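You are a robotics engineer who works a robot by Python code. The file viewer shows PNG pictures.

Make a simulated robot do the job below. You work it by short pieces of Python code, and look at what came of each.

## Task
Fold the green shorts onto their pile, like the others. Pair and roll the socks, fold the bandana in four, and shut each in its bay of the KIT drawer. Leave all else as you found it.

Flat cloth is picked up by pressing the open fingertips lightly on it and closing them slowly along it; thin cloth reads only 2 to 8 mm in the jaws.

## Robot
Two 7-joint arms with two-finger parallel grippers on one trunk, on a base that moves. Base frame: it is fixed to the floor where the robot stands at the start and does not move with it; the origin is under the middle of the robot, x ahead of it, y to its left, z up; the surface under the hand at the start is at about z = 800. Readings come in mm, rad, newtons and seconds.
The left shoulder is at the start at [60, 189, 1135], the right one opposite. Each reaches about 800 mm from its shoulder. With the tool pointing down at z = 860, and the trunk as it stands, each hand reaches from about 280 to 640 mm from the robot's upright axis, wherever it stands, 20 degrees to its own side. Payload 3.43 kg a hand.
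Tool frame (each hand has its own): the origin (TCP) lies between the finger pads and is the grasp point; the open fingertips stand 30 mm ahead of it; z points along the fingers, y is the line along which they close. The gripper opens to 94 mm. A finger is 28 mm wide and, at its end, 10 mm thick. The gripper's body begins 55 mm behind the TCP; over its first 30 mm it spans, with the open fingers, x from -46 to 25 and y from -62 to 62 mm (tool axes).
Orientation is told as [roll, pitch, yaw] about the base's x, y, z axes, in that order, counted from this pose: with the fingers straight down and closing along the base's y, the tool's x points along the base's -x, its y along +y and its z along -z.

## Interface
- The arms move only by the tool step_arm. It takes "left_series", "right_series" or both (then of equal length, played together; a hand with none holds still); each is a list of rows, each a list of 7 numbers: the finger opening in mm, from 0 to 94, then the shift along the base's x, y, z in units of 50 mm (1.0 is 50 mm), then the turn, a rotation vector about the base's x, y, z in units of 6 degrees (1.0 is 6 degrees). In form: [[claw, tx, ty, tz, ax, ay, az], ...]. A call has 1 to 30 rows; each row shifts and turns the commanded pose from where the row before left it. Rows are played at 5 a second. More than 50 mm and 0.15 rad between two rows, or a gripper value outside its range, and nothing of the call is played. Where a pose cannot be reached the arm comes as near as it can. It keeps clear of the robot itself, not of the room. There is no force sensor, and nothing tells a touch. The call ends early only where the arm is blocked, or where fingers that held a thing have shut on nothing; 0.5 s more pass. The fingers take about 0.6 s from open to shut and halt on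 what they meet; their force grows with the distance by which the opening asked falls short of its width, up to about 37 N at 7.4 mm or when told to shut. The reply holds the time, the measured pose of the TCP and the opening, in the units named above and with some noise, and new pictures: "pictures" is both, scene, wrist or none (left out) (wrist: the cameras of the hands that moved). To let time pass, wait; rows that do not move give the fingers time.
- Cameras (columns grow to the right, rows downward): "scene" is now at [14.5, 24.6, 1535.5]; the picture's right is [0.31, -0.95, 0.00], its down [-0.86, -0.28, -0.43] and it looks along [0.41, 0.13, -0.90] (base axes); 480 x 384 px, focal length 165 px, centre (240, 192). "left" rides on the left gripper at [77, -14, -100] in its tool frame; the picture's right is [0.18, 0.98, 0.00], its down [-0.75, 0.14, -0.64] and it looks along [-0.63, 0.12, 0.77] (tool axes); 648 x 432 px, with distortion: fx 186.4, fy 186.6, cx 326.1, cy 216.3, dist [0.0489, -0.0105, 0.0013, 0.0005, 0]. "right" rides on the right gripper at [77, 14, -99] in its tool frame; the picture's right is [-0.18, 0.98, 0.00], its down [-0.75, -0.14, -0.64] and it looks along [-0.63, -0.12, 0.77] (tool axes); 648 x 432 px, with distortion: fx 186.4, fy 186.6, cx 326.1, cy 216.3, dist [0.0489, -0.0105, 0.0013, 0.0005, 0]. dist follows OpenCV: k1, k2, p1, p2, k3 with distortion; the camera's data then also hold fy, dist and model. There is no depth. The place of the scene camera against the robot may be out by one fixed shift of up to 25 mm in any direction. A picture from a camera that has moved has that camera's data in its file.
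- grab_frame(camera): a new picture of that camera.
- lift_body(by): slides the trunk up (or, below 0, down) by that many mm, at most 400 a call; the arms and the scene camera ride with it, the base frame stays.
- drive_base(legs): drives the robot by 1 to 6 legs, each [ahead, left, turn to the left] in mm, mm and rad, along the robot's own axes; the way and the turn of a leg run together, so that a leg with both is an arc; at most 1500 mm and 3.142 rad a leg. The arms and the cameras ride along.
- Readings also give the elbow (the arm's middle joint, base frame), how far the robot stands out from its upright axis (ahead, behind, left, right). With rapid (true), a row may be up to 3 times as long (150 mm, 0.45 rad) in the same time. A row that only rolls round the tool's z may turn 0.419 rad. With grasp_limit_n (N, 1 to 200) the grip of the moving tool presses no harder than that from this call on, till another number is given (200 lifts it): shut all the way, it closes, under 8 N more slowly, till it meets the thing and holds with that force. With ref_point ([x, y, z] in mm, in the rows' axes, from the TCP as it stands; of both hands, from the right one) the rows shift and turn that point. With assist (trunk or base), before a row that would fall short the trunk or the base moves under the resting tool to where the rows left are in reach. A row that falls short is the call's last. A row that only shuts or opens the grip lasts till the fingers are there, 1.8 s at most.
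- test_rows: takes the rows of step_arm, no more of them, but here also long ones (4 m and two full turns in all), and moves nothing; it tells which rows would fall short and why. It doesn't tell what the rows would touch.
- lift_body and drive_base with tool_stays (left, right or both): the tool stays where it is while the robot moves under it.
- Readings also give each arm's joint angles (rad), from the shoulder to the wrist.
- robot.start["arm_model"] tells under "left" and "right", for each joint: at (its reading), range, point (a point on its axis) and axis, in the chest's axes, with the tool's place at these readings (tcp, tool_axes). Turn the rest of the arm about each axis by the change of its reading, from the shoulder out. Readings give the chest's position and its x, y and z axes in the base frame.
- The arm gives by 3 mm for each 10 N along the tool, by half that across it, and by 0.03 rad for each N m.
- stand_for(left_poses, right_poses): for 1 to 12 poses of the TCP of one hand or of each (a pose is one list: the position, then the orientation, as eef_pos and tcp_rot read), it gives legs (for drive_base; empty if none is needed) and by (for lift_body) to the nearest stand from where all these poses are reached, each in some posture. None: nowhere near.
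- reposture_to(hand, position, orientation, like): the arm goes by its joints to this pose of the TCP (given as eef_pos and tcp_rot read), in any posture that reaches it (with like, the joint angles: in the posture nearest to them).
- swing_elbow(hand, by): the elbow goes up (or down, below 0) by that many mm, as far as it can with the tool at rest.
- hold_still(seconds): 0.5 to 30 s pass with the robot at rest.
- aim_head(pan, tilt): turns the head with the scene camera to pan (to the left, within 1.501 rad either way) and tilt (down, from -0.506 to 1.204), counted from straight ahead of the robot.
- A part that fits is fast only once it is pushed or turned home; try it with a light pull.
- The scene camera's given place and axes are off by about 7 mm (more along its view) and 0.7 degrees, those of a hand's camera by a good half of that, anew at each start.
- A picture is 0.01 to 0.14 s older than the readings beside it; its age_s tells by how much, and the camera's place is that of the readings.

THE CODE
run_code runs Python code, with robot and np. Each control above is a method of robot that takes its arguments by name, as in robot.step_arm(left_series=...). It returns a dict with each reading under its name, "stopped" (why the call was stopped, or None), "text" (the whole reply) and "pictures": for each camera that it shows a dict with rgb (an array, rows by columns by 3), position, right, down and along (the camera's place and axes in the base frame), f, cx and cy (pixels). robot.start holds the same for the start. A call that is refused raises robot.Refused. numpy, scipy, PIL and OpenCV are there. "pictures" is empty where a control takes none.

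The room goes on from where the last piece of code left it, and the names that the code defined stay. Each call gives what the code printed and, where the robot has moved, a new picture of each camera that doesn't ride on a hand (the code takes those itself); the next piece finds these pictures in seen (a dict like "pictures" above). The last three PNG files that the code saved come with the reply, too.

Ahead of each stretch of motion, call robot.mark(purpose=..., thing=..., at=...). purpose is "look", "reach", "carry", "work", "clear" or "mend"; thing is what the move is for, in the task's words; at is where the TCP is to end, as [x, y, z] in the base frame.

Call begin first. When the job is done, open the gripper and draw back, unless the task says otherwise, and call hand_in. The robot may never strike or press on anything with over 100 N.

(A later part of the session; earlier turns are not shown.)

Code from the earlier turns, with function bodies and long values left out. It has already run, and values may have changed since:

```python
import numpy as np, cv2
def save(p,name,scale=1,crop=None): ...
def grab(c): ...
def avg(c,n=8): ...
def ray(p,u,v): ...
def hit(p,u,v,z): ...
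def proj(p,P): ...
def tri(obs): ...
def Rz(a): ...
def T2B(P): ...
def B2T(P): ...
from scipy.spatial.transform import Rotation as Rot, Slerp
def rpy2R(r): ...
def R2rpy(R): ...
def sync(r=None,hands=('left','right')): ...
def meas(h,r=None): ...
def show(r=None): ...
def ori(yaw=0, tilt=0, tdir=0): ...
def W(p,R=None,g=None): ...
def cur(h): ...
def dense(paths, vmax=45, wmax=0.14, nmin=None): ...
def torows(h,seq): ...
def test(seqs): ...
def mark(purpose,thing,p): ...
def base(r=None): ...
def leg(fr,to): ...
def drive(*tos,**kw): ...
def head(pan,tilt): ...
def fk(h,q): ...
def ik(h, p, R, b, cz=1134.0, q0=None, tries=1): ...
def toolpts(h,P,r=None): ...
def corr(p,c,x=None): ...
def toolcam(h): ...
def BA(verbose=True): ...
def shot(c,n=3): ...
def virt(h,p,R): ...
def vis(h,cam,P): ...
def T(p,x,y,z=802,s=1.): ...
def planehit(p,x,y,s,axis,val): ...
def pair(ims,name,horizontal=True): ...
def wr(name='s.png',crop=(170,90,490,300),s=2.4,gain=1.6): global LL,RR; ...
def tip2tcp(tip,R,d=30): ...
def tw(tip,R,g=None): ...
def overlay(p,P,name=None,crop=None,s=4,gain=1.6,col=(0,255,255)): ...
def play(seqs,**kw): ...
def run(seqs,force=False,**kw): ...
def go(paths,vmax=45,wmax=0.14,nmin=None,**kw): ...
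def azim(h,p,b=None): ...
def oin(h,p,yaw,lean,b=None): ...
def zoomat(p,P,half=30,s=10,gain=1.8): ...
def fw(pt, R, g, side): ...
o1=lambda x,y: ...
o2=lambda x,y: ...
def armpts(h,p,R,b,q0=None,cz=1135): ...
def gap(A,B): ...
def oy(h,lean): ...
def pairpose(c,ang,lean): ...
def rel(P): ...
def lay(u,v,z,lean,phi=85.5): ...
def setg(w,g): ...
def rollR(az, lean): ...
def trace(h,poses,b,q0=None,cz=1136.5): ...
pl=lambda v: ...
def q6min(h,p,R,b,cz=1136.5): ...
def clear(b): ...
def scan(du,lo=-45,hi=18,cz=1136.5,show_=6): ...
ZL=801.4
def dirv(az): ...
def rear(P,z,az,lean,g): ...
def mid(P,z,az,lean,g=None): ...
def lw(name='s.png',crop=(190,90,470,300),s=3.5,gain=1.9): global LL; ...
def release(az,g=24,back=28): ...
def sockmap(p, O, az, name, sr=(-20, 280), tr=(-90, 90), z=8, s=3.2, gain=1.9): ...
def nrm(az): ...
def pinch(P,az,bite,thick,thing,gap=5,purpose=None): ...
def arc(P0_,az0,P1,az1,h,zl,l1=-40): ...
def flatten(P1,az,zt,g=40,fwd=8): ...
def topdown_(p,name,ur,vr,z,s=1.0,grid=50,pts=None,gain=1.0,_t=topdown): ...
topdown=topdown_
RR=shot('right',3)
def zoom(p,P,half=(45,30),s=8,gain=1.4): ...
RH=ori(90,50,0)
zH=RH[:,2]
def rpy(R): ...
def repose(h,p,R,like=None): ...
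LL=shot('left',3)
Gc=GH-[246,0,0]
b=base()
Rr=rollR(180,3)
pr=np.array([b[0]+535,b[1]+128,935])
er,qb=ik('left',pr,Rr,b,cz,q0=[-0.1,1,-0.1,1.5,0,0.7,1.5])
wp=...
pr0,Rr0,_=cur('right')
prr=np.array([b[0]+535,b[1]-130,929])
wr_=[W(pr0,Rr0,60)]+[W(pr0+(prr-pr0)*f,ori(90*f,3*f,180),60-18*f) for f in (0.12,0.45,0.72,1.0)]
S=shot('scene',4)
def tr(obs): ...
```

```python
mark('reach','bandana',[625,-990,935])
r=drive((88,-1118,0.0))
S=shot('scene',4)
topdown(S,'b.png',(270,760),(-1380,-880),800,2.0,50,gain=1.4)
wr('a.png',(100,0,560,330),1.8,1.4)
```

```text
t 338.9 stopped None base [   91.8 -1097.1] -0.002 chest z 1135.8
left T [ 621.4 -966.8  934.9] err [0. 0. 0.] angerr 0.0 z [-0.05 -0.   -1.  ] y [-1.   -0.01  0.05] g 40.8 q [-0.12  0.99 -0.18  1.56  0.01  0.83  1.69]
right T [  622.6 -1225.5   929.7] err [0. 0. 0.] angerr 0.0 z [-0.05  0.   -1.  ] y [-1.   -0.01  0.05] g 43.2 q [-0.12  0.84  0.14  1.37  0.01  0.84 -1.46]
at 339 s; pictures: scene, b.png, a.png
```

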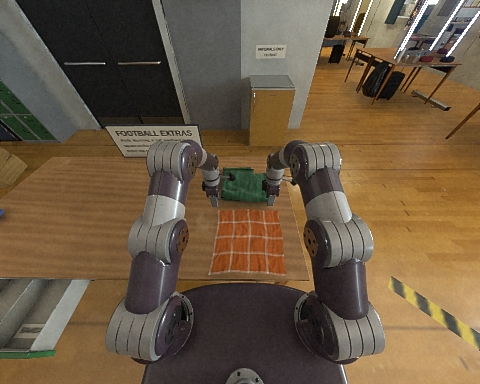

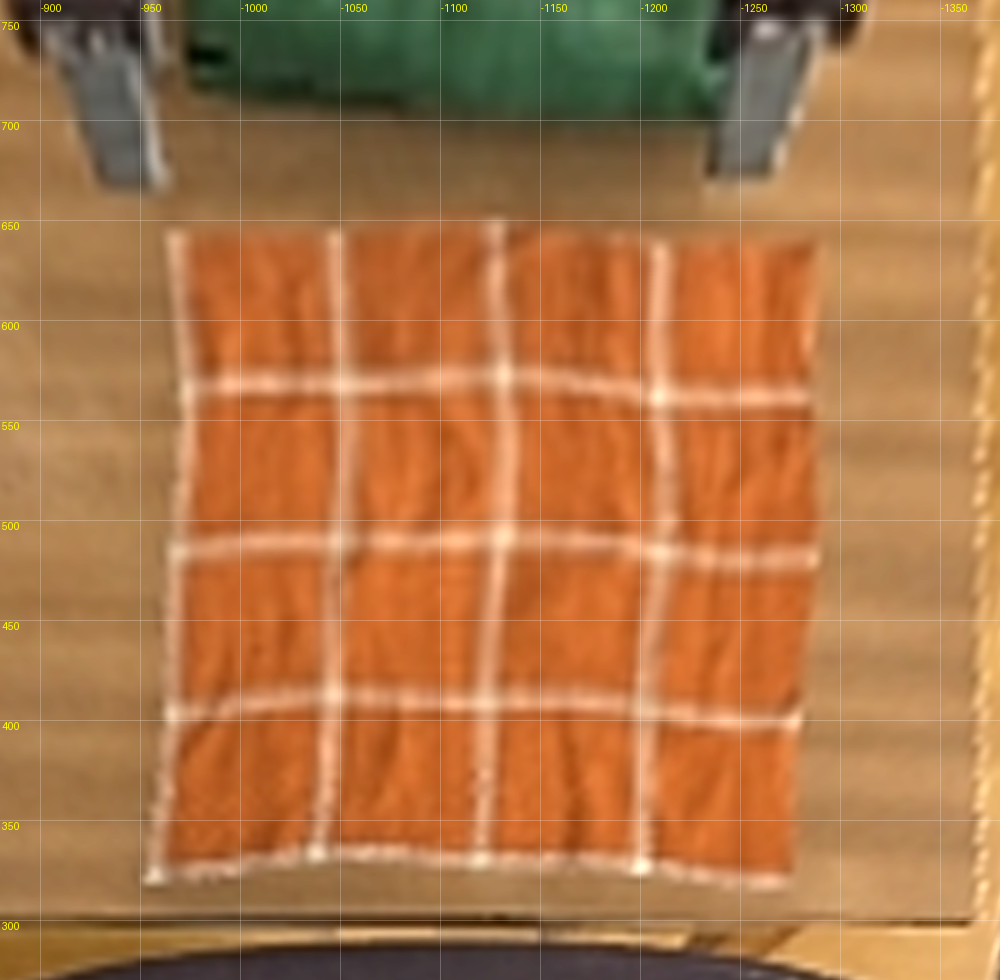

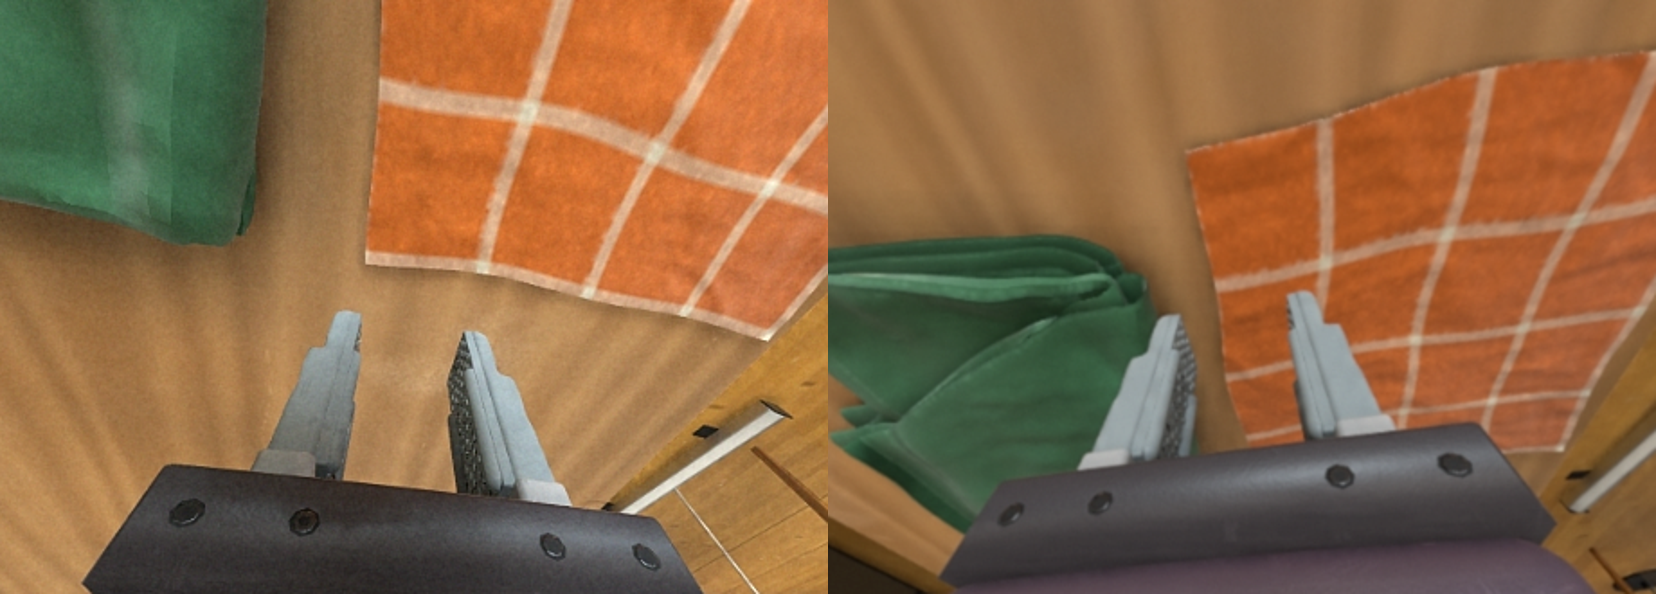

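```python
ZR=795.0
print('L far',T(LL,100+366/1.8,264/1.8,ZL+1),'edge',T(LL,100+373/1.8,180/1.8,ZL+1),'near',T(LL,100+768/1.8,340/1.8,ZL+1))
print('R far',T(RR,100+(1187-828)/1.8,151/1.8,ZR+1),'edge',T(RR,100+(1202-828)/1.8,220/1.8,ZR+1),'near L',T(RR,100+(1563-828)/1.8,452/1.8,ZR+1))
topdown(LL,'a.png',(290,760),(-1300,-900),ZL+1,2.0,50,gain=1.4)
topdown(RR,'b.png',(290,760),(-1350,-900),ZR+1,2.0,50,gain=1.4)
overlay(RR,None,'c.png',(0,60,340,380),3,1.6)
```

```text
L far [ 641.2 -964.2  802.4] edge [  642.3 -1010.7   802.4] near [ 321.7 -955.1  802.4]
R far [  633.2 -1283.6   796. ] edge [  633.6 -1249.1   796. ] near L [ 309.5 -946.2  796. ]
at 339 s; pictures: a.png, b.png, c.png
```

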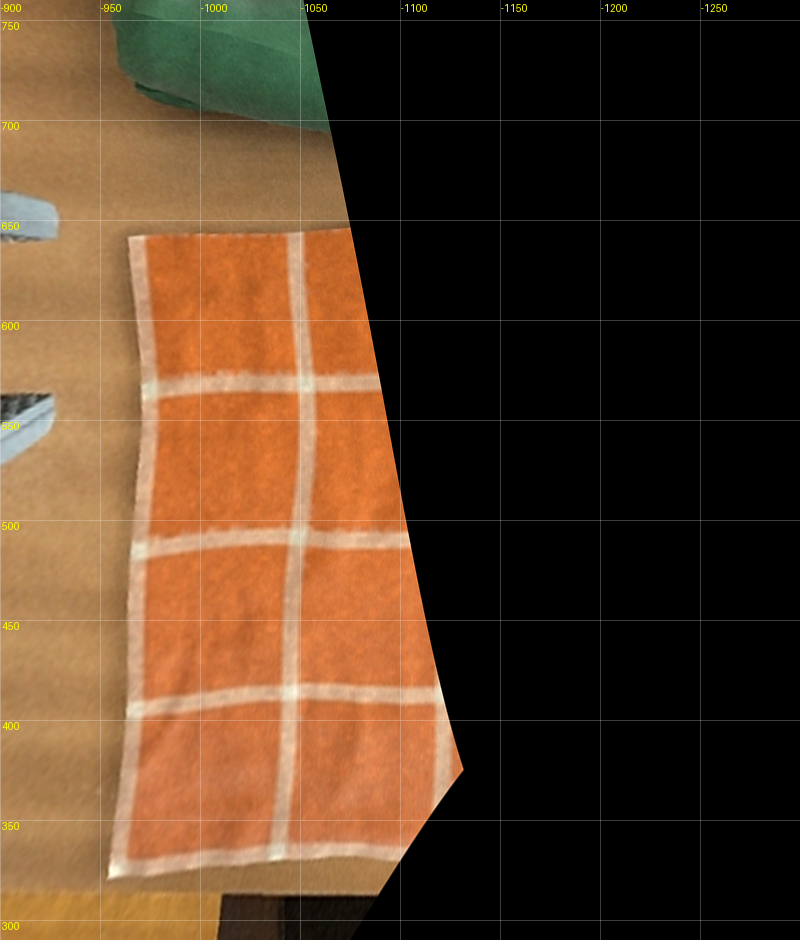

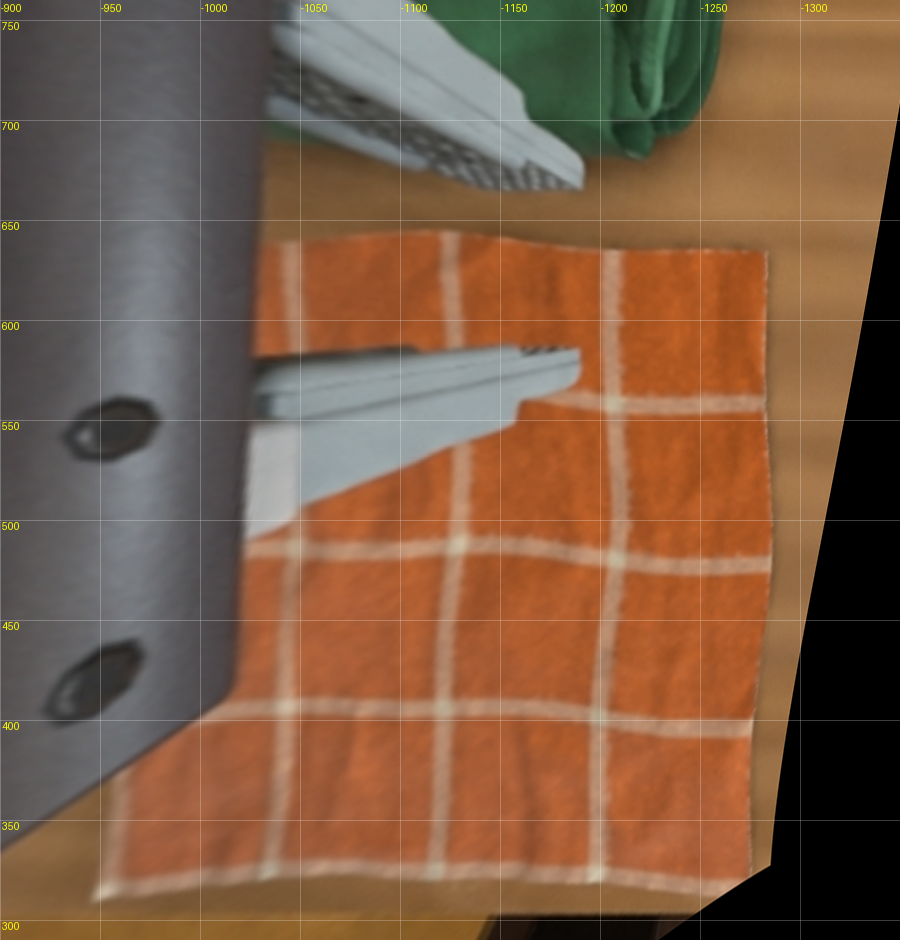

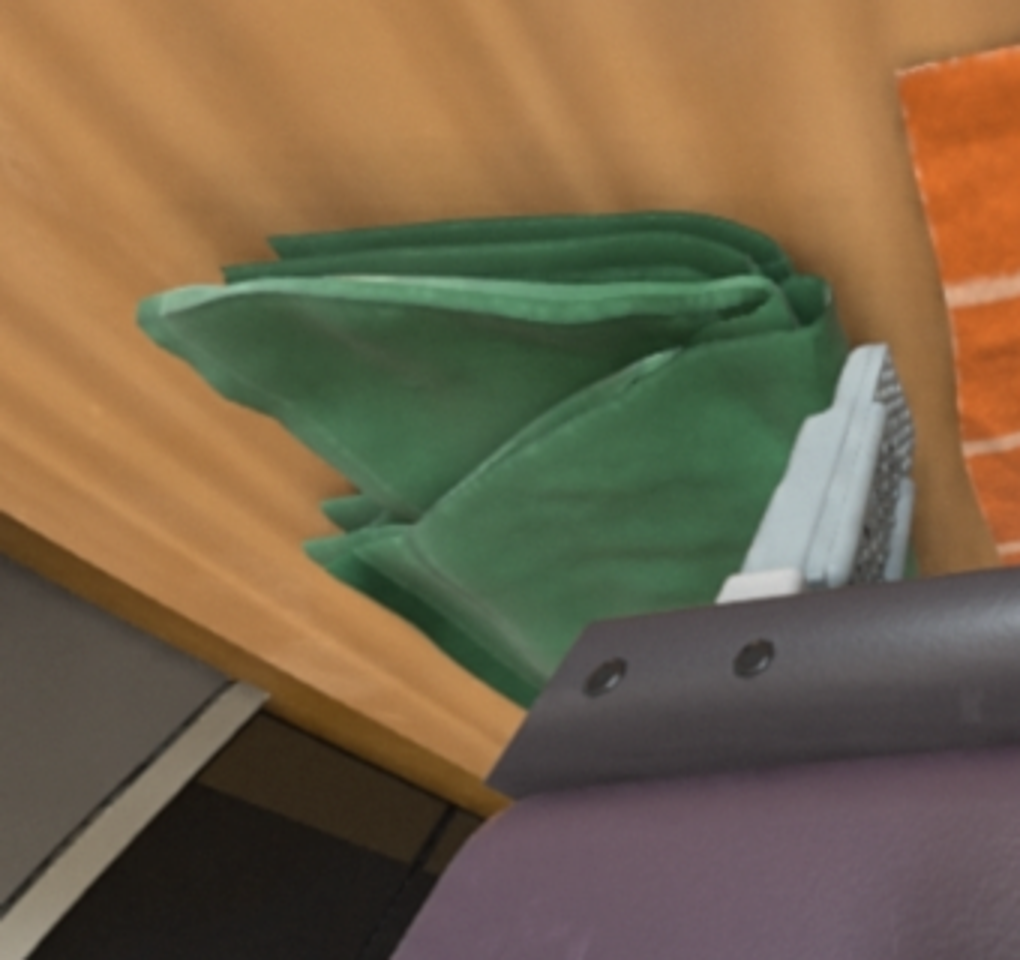

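```python
ZT={'left':ZL,'right':ZR}
def rearh(h,P,z,az,lean,g): return fw([*P,ZT[h]+z],rollR(az,lean),g,-1)
def midh(h,P,z,az,lean,g=None): return tw([*P,ZT[h]+z],rollR(az,lean),g)
PB={'left':np.array([641.7,-988.]),'right':np.array([633.4,-1259.5])}
azb=178.4;eb=dirv(azb);bite=31;gap=5;g=bite+gap;l=3.5
mark('reach','bandana',[625,-988,831])
r=go({h:[rearh(h,PB[h]-gap*eb,16,azb,l,g),rearh(h,PB[h]-gap*eb,-1.2,azb,l,g)] for h in PB},vmax=[30,8])
wr('a.png',(200,110,450,300),3.2,1.4)
```

```text
t 340.6 stopped None base [   91.8 -1097.2] -0.002 chest z 1135.9
left T [ 630.5 -989.2  833.3] err [-0.  -1.5  2.1] angerr 0.006 z [-0.06  0.   -1.  ] y [-1.    0.03  0.06] g 34.8 q [-0.16  1.22 -0.12  1.38  0.01  0.71  1.69]
right T [  622.3 -1260.4   827.3] err [ 0.  -1.2  2.5] angerr 0.004 z [-0.06  0.   -1.  ] y [-1.    0.03  0.06] g 35.9 q [-0.05  1.05  0.2   1.27  0.01  0.68 -1.5 ]
at 341 s; pictures: scene, a.png
```

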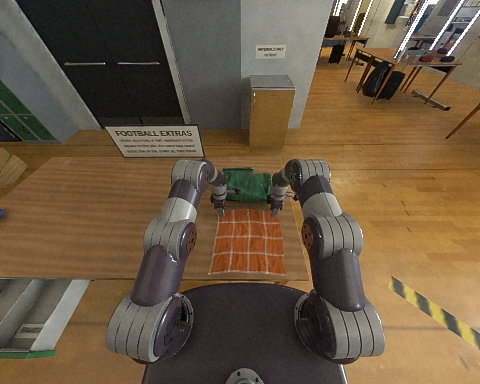

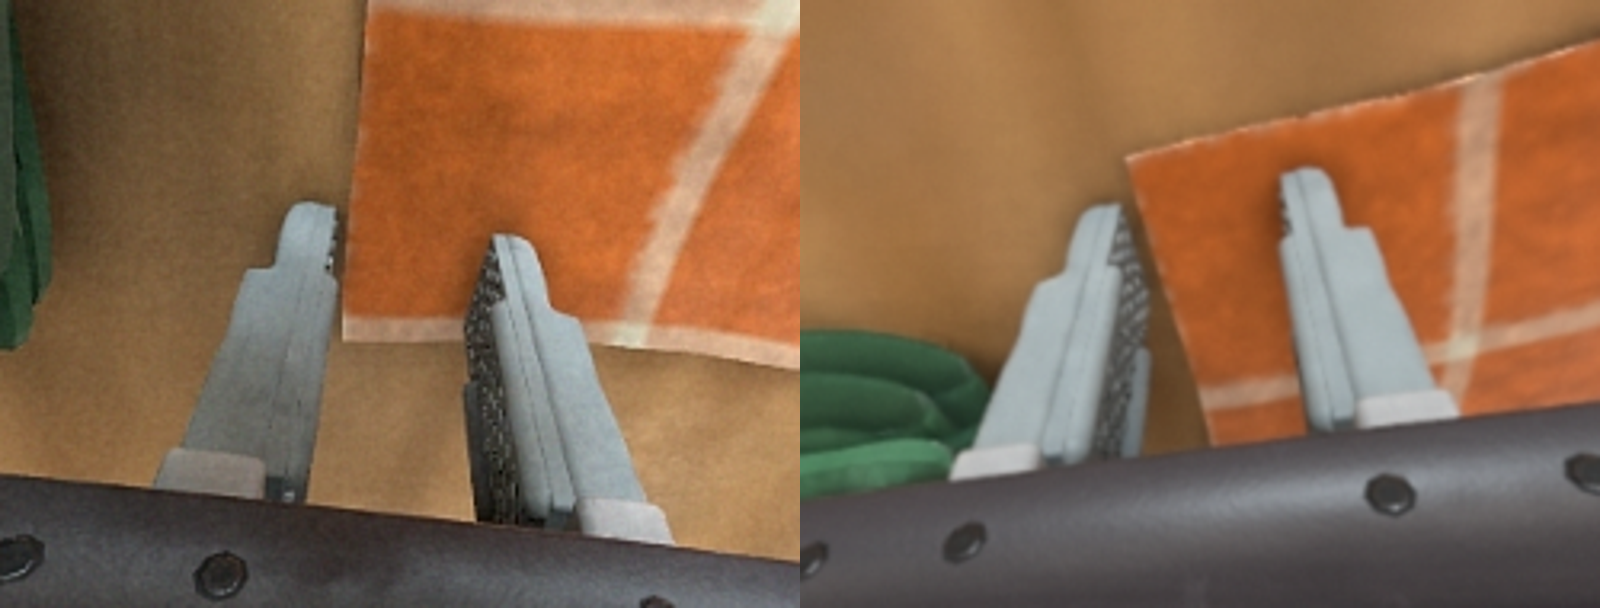

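```python
def closeh(h,P,az,g,gap,z=-1.4,l=1.5,w2=13):
    e=dirv(az)
    A0=rearh(h,P+e*(1.5-gap),z,az,l,g-3)
    A=rearh(h,P+e*((g-w2)*0.9-gap),z+0.3,az,l,w2)
    B=W(A[0]+np.r_[e*4.5,0.2],A[1],0)
    C=W(B[0]+np.r_[e*1.5,1.2],A[1],0)
    return [A0,A,B,C]
mark('work','bandana',[614,-988,833])
r=go({h:closeh(h,PB[h],azb,g,gap) for h in PB},nmin=[1,5,1,1])
wr('a.png',(200,110,450,300),3.2,1.4)
```

```text
t 342.5 stopped None base [   91.8 -1097.1] -0.002 chest z 1135.5
left T [ 615.1 -989.   832.9] err [ 0.8 -1.8  1. ] angerr 0.005 z [-0.02  0.   -1.  ] y [-1.    0.03  0.02] g 1.9 q [-0.17  1.15 -0.09  1.5  -0.    0.6   1.71]
right T [  608.4 -1259.9   826.7] err [ 2.4 -1.2  1.2] angerr 0.007 z [-0.03  0.   -1.  ] y [-1.    0.02  0.03] g 2.4 q [-0.06  0.98  0.25  1.36  0.01  0.57 -1.5 ]
at 343 s; pictures: scene, a.png
```

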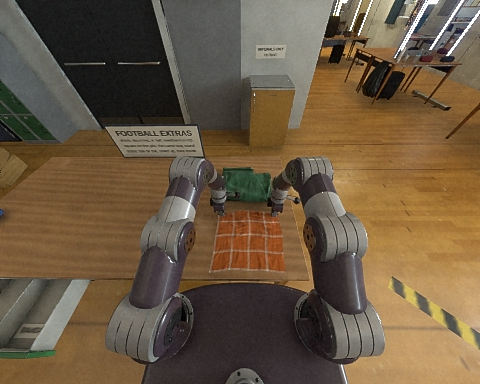

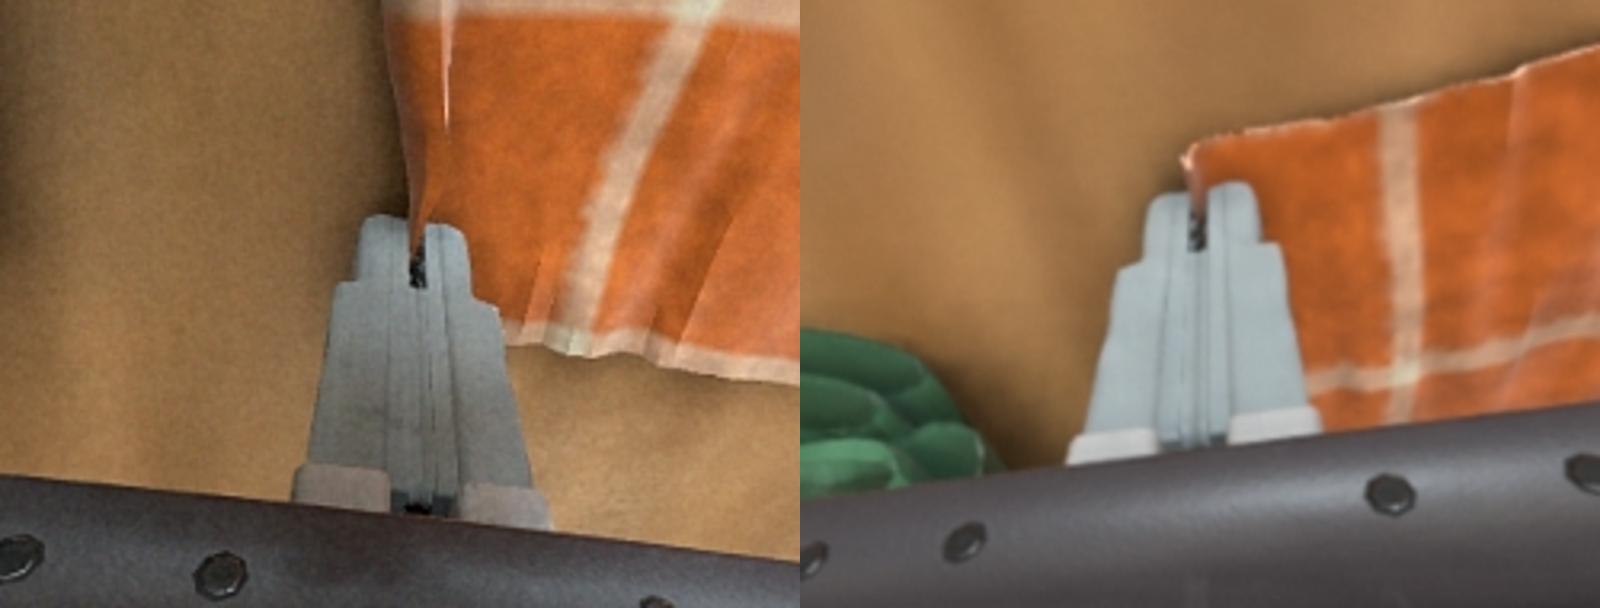

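```python
def along(h,d,z,lean=0,g=None,dv=0): return midh(h,PB[h]+eb*d+np.array([0,dv if h=='left' else -dv]),z,azb,lean,g)
mark('work','bandana',[487,-983,955])
r=go({h:[along(h,38,16,1.5),along(h,95,76,1,dv=.5),along(h,150,124,0,dv=1)] for h in PB},vmax=[12,20,20])
b=base()
r=drive((-55,-1105,0.0),tool_stays='both')
S=shot('scene',4)
topdown(S,'b.png',(270,760),(-1380,-880),800,2.0,50,gain=1.4)
wr('a.png',(100,0,648,380),1.5,1.4)
```

```text
t 345.3 stopped None base [   91.8 -1097.2] -0.002 chest z 1135.6
left T [ 492.7 -984.1  955.8] err [ 0.9 -1.3  0.4] angerr 0.004 z [-0.  0. -1.] y [-1.    0.03  0.  ] g 1.9 q [-0.22  0.56 -0.    2.11  0.    0.48  1.75]
right T [  484.3 -1257.1   948.3] err [ 0.9 -0.8 -0.7] angerr 0.007 z [-0.  0. -1.] y [-1.    0.02  0.  ] g 2.4 q [-0.09  0.35  0.36  1.97  0.01  0.46 -1.46]
t 348.9 stopped None base [  -56.6 -1106.9] 0.005 chest z 1135.7
left T [ 492.2 -984.1  955.6] err [0. 0. 0.] angerr 0.0 z [ 0.  0. -1.] y [-1.    0.03  0.  ] g 1.9 q [-0.14  0.94 -0.13  1.48 -0.    0.85  1.68]
right T [  483.6 -1256.9   948.8] err [0. 0. 0.] angerr 0.0 z [-0.  0. -1.] y [-1.    0.03  0.  ] g 2.4 q [-0.08  0.78  0.17  1.38  0.    0.82 -1.46]
at 349 s; pictures: scene, b.png, a.png
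```

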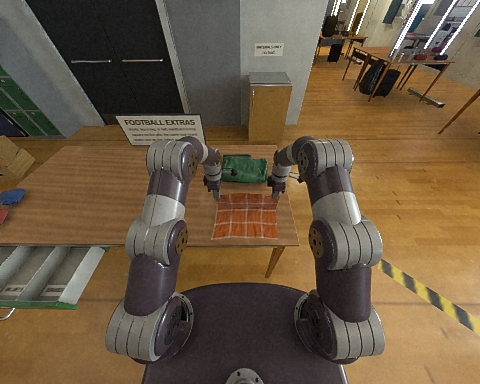

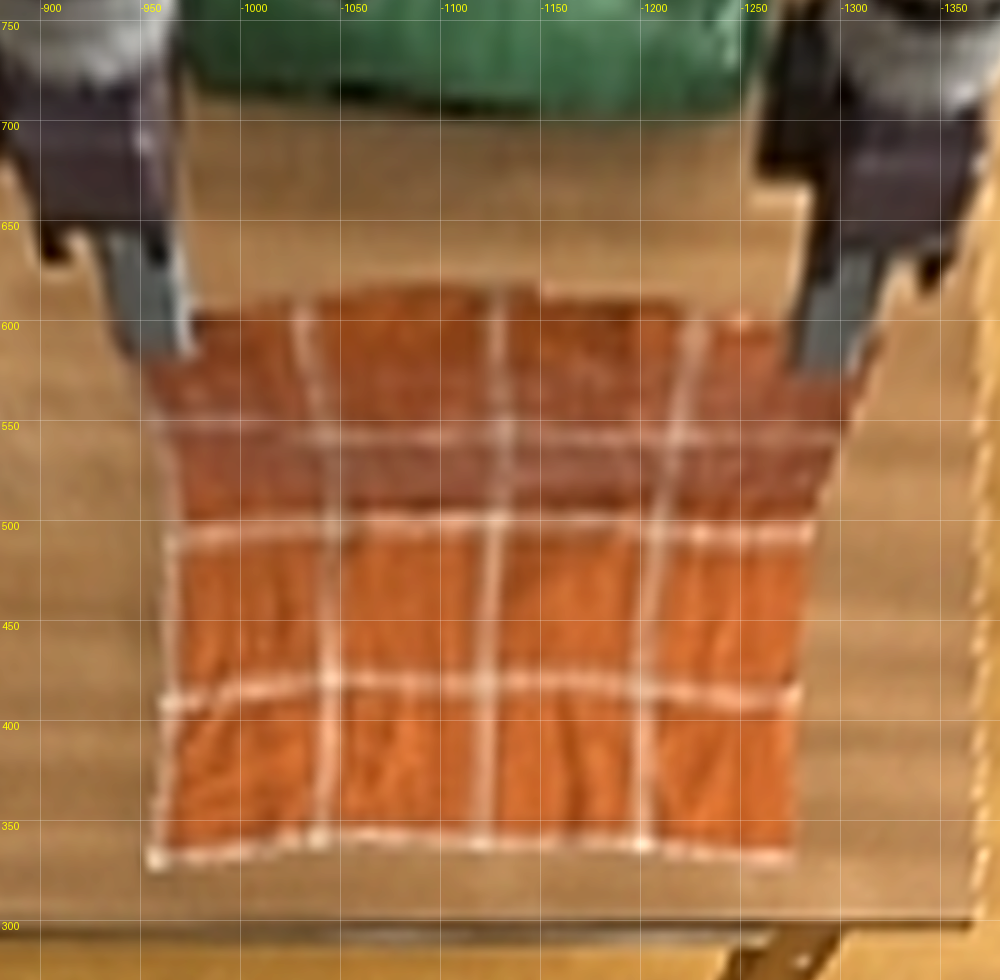

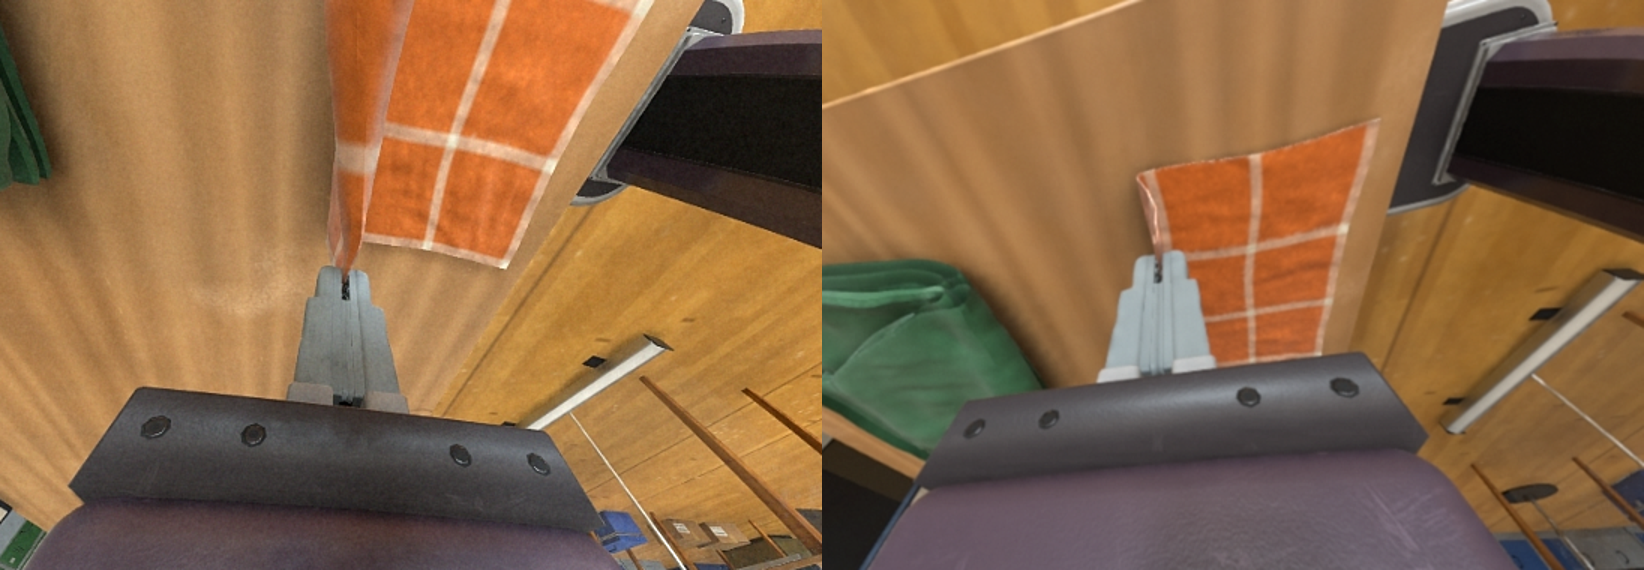

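```python
NL=T(LL,100+507/1.5,268/1.5,ZL+1);NR=T(RR,100+(1380-822)/1.5,119/1.5,ZR+1)
print(NL,T(LL,100+530/1.5,222/1.5,ZL+1),NR,T(RR,100+(1366-822)/1.5,165/1.5,ZR+1))
EB={'left':np.array([NL[0]+2+20,NL[1]-23.5]),'right':np.array([NR[0]+1+20,NR[1]+24])}
print(EB,np.linalg.norm(EB['left']-EB['right']),np.linalg.norm(cur('left')[0][:2]-cur('right')[0][:2]))
def toend(h,d,z,lean=0,g=None): return midh(h,EB[h]-eb*d,z,azb,lean,g)
paths={h:[toend(h,92,92),toend(h,42,50),toend(h,10,20),toend(h,0,8)] for h in EB}
print(test(dense(paths,[20,20,14,7],.14,None)))
```

```text
[ 327.  -956.2  802.4] [ 331.2 -999.2  802.4] [  324.6 -1275.2   796. ] [  326.9 -1247.1   796. ]
{'left': array([ 349. , -979.7]), 'right': array([  345.6, -1251.2])} 271.5212882998311 272.944261709236
every row is in reach
at 349 s; pictures: scene
```

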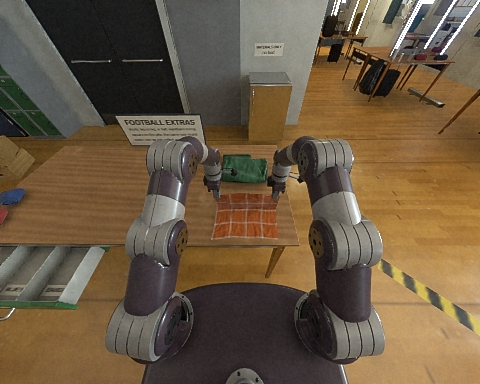

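```python
for h in EB: EB[h]=EB[h]+[2,0]
EB['left'][1]+=.5;EB['right'][1]-=.5
paths={h:[toend(h,92,92),toend(h,42,50),toend(h,10,20),toend(h,0,8)] for h in EB}
mark('work','bandana',[*EB['left'],840])
r=go(paths,vmax=[18,18,14,7])
S=shot('scene',4)
topdown(S,'b.png',(270,560),(-1330,-900),800,2.6,50,gain=1.4)
wr('a.png',(180,90,470,300),2.8,1.4)
```

```text
t 352.9 stopped None base [  -56.4 -1106.8] 0.005 chest z 1135.7
left T [ 350.4 -979.8  840. ] err [-0.6 -0.6  0.6] angerr 0.003 z [ 0.  0. -1.] y [-1.    0.03  0.  ] g 1.9 q [-0.18  0.82  0.16  1.97 -0.    0.19  1.72]
right T [  347.8 -1252.3   832.9] err [ 0.2 -0.6 -0.1] angerr 0.003 z [ 0.  0. -1.] y [-1.    0.03  0.  ] g 2.4 q [-0.12  0.66  0.49  1.78  0.01  0.21 -1.43]
at 355 s; pictures: scene, b.png, a.png
```

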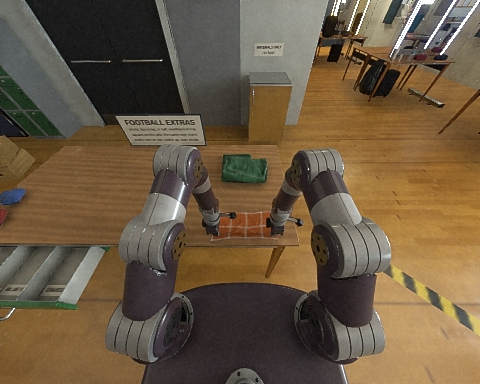

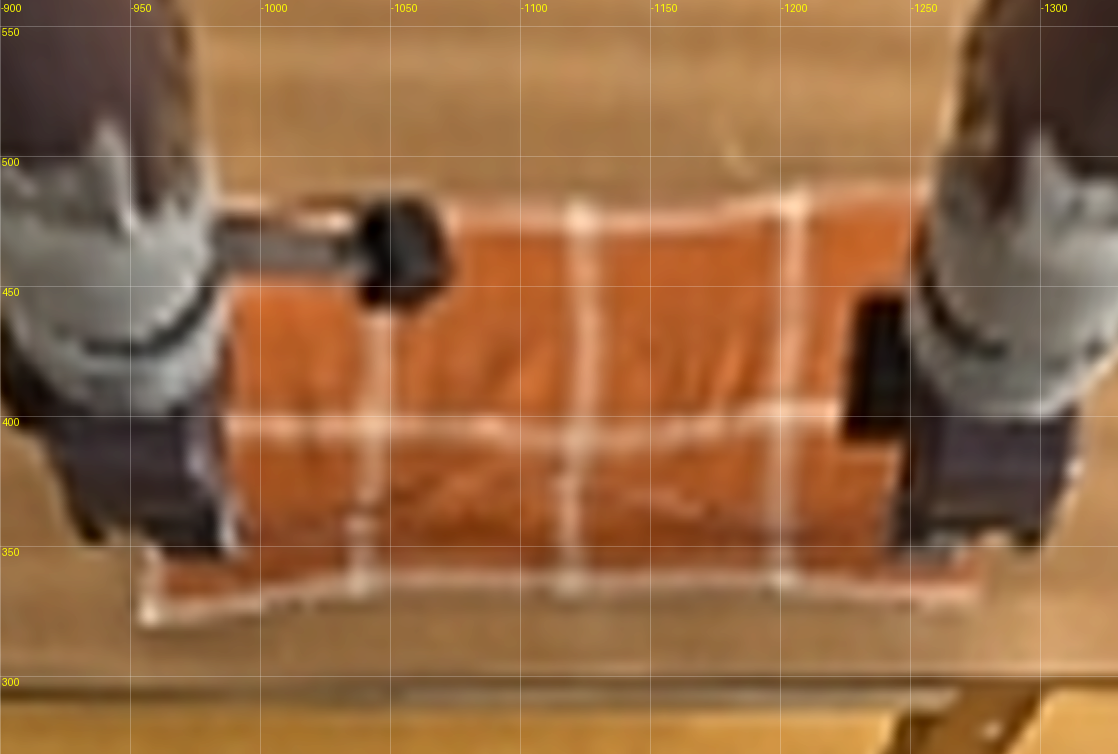

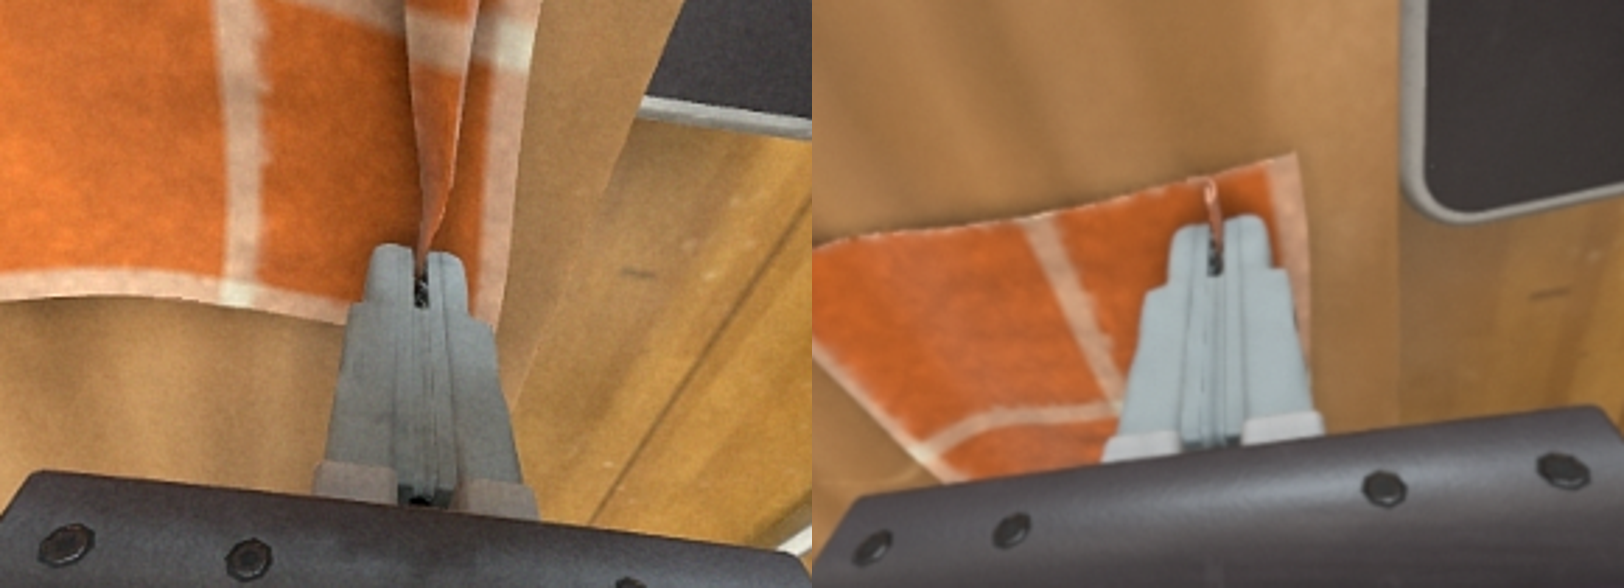

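```python
def rel(h):
    P=EB[h]
    return [rearh(h,P+eb*0,7,azb,2,16),rearh(h,P+eb*5,6,azb,4,34),rearh(h,P+eb*24,5.5,azb,7,40),rearh(h,P+eb*30,22,azb,6,40),rearh(h,P+eb*5,75,azb,2,40)]
paths={h:rel(h) for h in EB}
sq=dense(paths,[10,10,7,17,30],.14,[2,2,3,1,1]);print(test(sq))
mark('clear','bandana',[330,-980,907])
r=run(sq)
S=shot('scene',4)
topdown(S,'b.png',(270,560),(-1330,-900),800,2.6,50,gain=1.4)
wr('a.png',(60,0,520,330),1.8,1.4)
```

```text
every row is in reach
t 357.8 stopped None base [  -56.4 -1106.8] 0.005 chest z 1135.8
left T [ 327.  -979.   907.6] err [-0.1 -0.4  0.5] angerr 0.003 z [-0.03 -0.   -1.  ] y [-1.    0.03  0.03] g 41.0 q [-0.18  0.61  0.13  2.1   0.02  0.34  1.7 ]
right T [  323.9 -1251.5   900.9] err [ 0.2 -0.4  0.2] angerr 0.005 z [-0.03  0.   -1.  ] y [-1.    0.03  0.03] g 38.3 q [-0.13  0.44  0.45  1.93  0.02  0.35 -1.43]
at 358 s; pictures: scene, b.png, a.png
```

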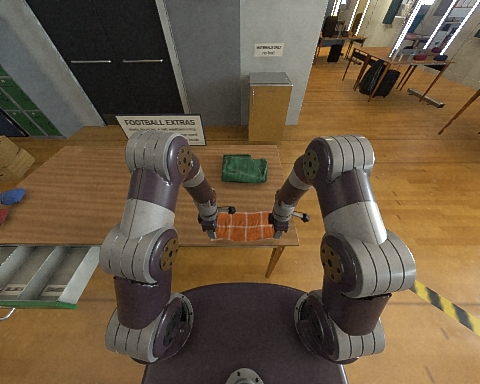

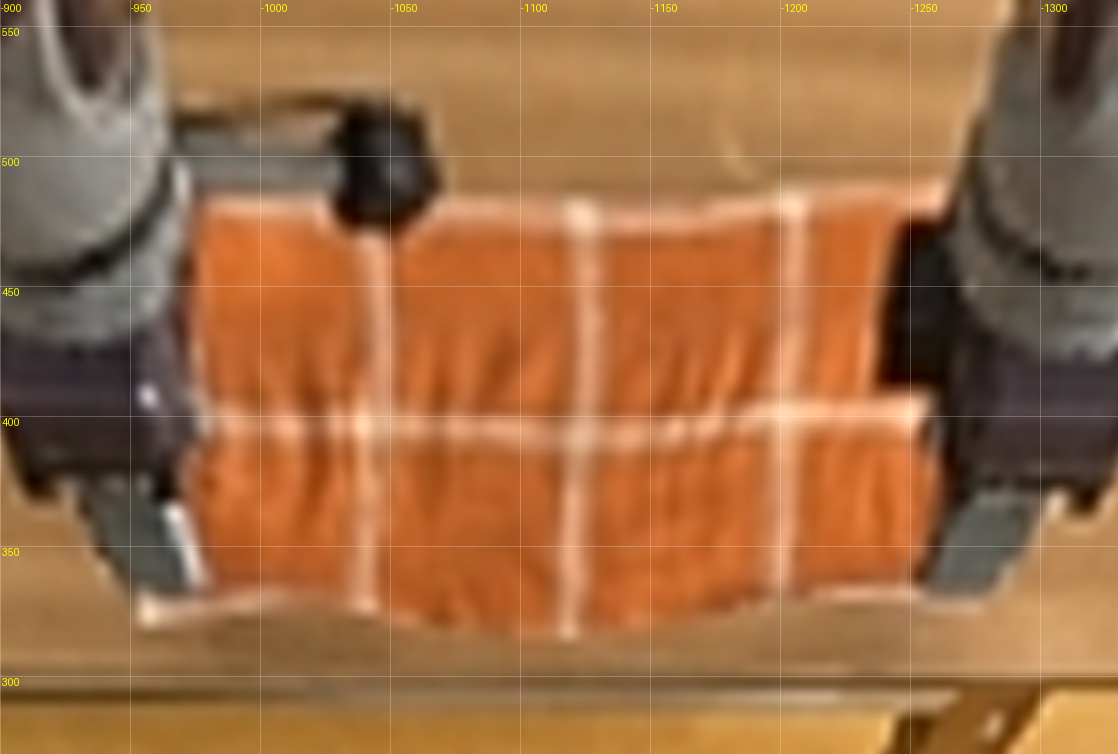

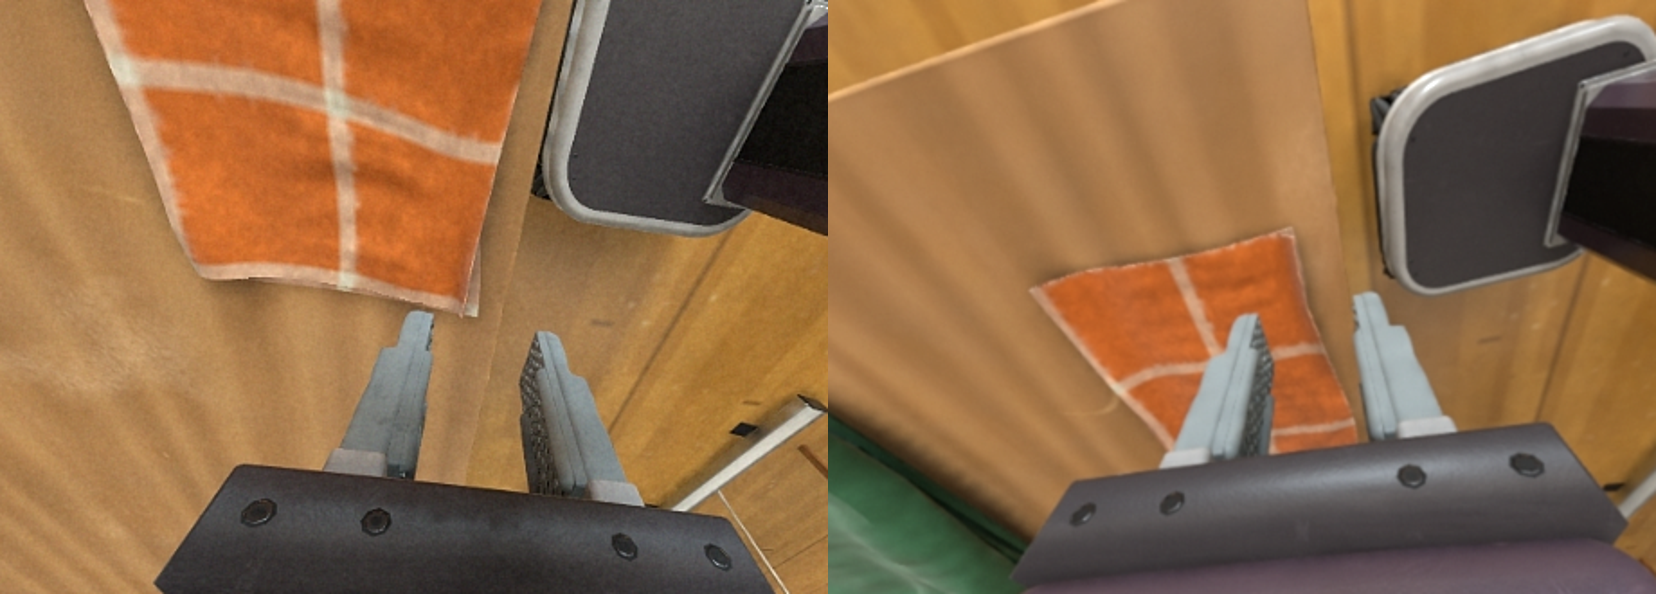

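```python
pair([overlay(LL,None,None,(250,100,370,200),6.5,1.3),overlay(RR,None,None,(250,110,370,210),6.5,1.5)],'a.png')
pair([topdown(LL,None,(290,520),(-1150,-930),ZL+2,3.0,50,gain=1.4),topdown(RR,None,(290,520),(-1320,-1050),ZR+2,3.0,50,gain=1.4)],'b.png')
def side(h,P,z,tilt,g,rot=0):
    # jaws close along the strip; left hand at the near side, right hand at the far side; fingers converge by tilt
    R=ori(0+rot,tilt,0+rot) if h=='left' else ori(180+rot,tilt,180+rot)
    return tw([*P,ZT[h]+z],R,g)
for un,uf,tl in ((350,468,0),(350,468,3),(345,472,3),(345,472,6)):
    pl,Rl,_=cur('left');prr,Rr_,_=cur('right')
    paths={'left':[W([335,-1040,900],ori(45,0,0),40),side('left',[un,-1117],40,tl,40),side('left',[un,-1117],0,tl,40)],
           'right':[W([455,-1235,895],ori(135,0,0),40),side('right',[uf,-1117],40,tl,40),side('right',[uf,-1117],0,tl,40)]}
    sq=dense(paths,45,.145,None);print(un,uf,tl,len(sq['left']),test(sq))
```

```text
350 468 0 13 every row is in reach
350 468 3 13 every row is in reach
345 472 3 13 every row is in reach
345 472 6 13 every row is in reach
at 358 s; pictures: scene, a.png, b.png
```

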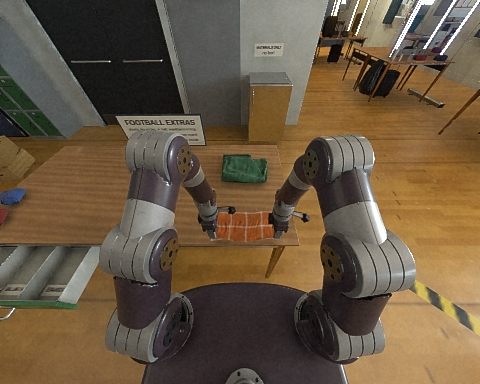

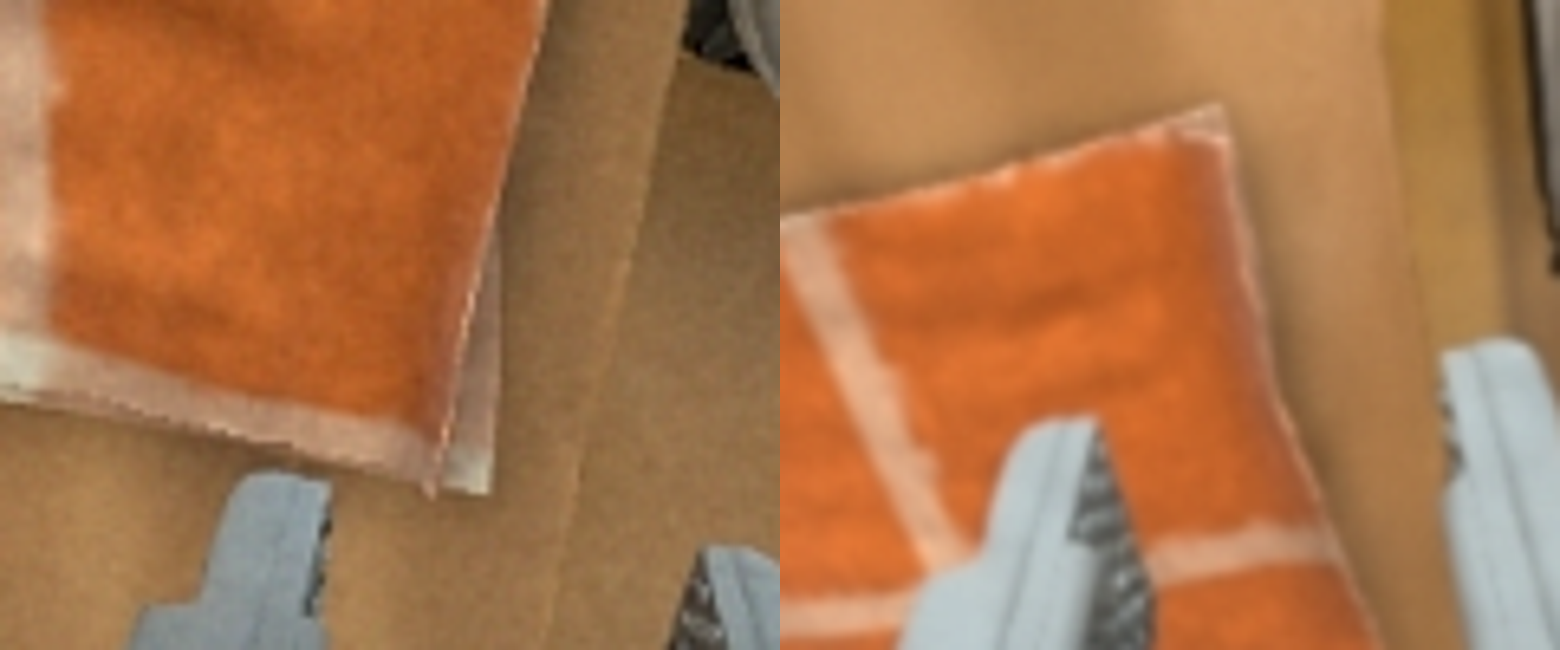

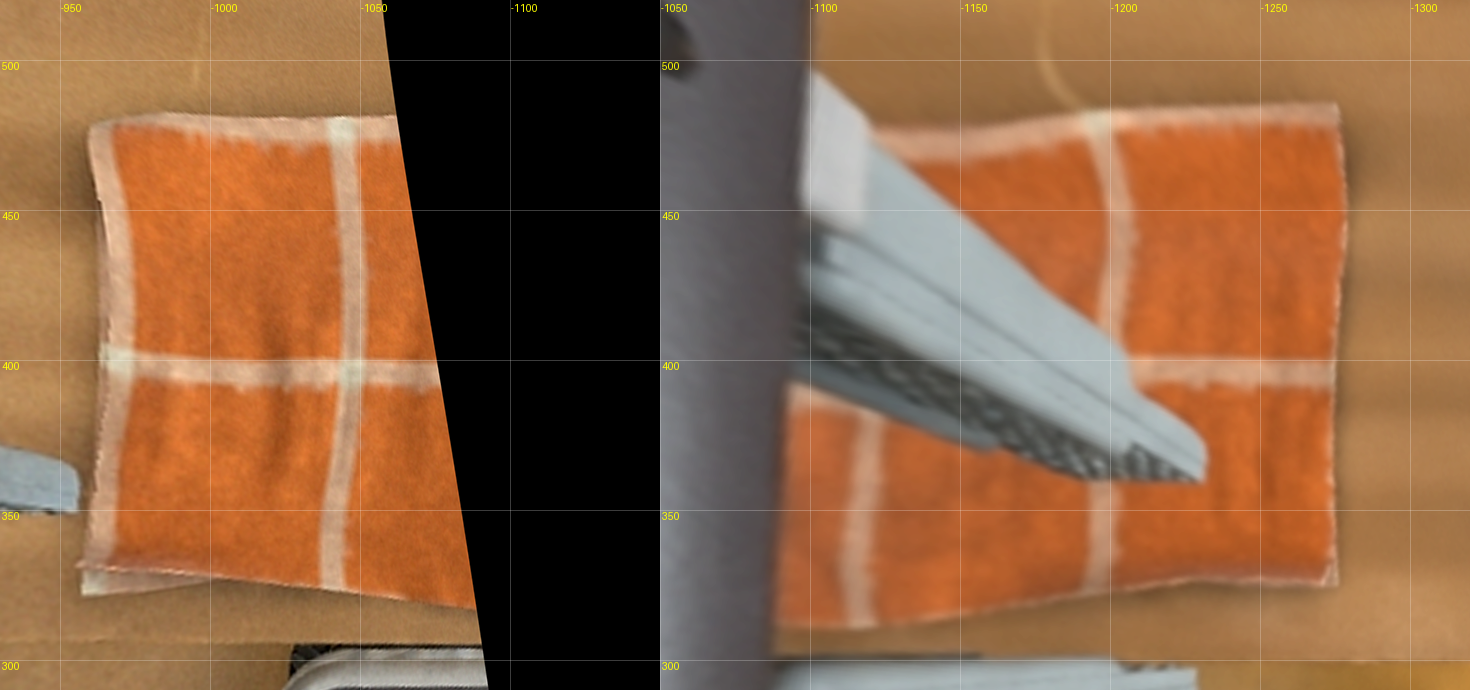

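```python
def approach(un,uf,tl,vn=-1116,vf=-1119,g=38):
    return {'left':[W([335,-1035,900],ori(45,0,0),g),side('left',[un,vn],40,tl,g)],
           'right':[W([450,-1230,897],ori(135,0,0),g),side('right',[uf,vf],40,tl,g)]}
for un,uf,tl in ((375,440,0),(360,455,0),(355,460,0),(350,466,3)):
    sq=dense(approach(un,uf,tl),45,.145,None);print(un,uf,tl,len(sq['left']),test(sq))
def pairpose(C,z,rot,sp,tl=3,g=None,lean=0):
    # C centre (u,v); z fingertip height as the left arm reads it; rot 0: left near, right far; rot -90: side by side
    d=dirv(rot);out={}
    for h,sg in (('left',-1),('right',1)):
        R=ori(rot,tl,rot) if h=='left' else ori(180+rot,tl,180+rot)
        if lean: R=Rot.from_rotvec(np.radians(lean)*np.array([np.sin(np.pi),-np.cos(np.pi),0])).as_matrix()@R
        out[h]=tw([*(np.array(C)+sg*d*sp/2),z+(ZT[h]-ZL)],R,g)
    return out
def seq(*ps): return {h:[p[h] for p in ps] for h in ('left','right')}
P_=approach(350,466,3)
for p in (pairpose((408,-1117),ZL,0,116),pairpose((408,-1117),ZL+100,0,116),pairpose((405,-1117),ZL+185,0,116),pairpose((395,-1112),ZL+190,-45,116),pairpose((390,-1107),ZL+190,-90,116)):
    for h in P_: P_[h].append(p[h])
sq=dense(P_,45,.145,None);print(len(sq['left']),test(sq))
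```

```text
375 440 0 12 left hand would fall short: row 12 (row 12: the arm would meet the other arm; short by 9.0 mm and 0.07 rad; another posture of the arm reaches the last pose; with assist the robot looks for a place from which the rows are in reach)
right hand would fall short: row 12 (row 12: the arm would meet the other arm; short by 11.0 mm and 0.07 rad; another posture of the arm reaches the last pose; with assist the robot looks for a place from which the rows are in reach)
360 455 0 12 every row is in reach
355 460 0 12 every row is in reach
350 466 3 12 every row is in reach
30 left hand would fall short: row 18 (row 18: the arm would meet the other arm; short by 9.0 mm and 0.0 rad; another posture of the arm reaches the last pose; with assist the robot looks for a place from which the rows are in reach)
right hand would fall short: row 17, 18 (row 17: joint 6 at its end (1 is at the shoulder); short by 4.0 mm and 0.0 rad; another posture of the arm reaches the last pose; with assist the robot looks for a place from which the rows are in reach)
at 358 s; pictures: scene
```

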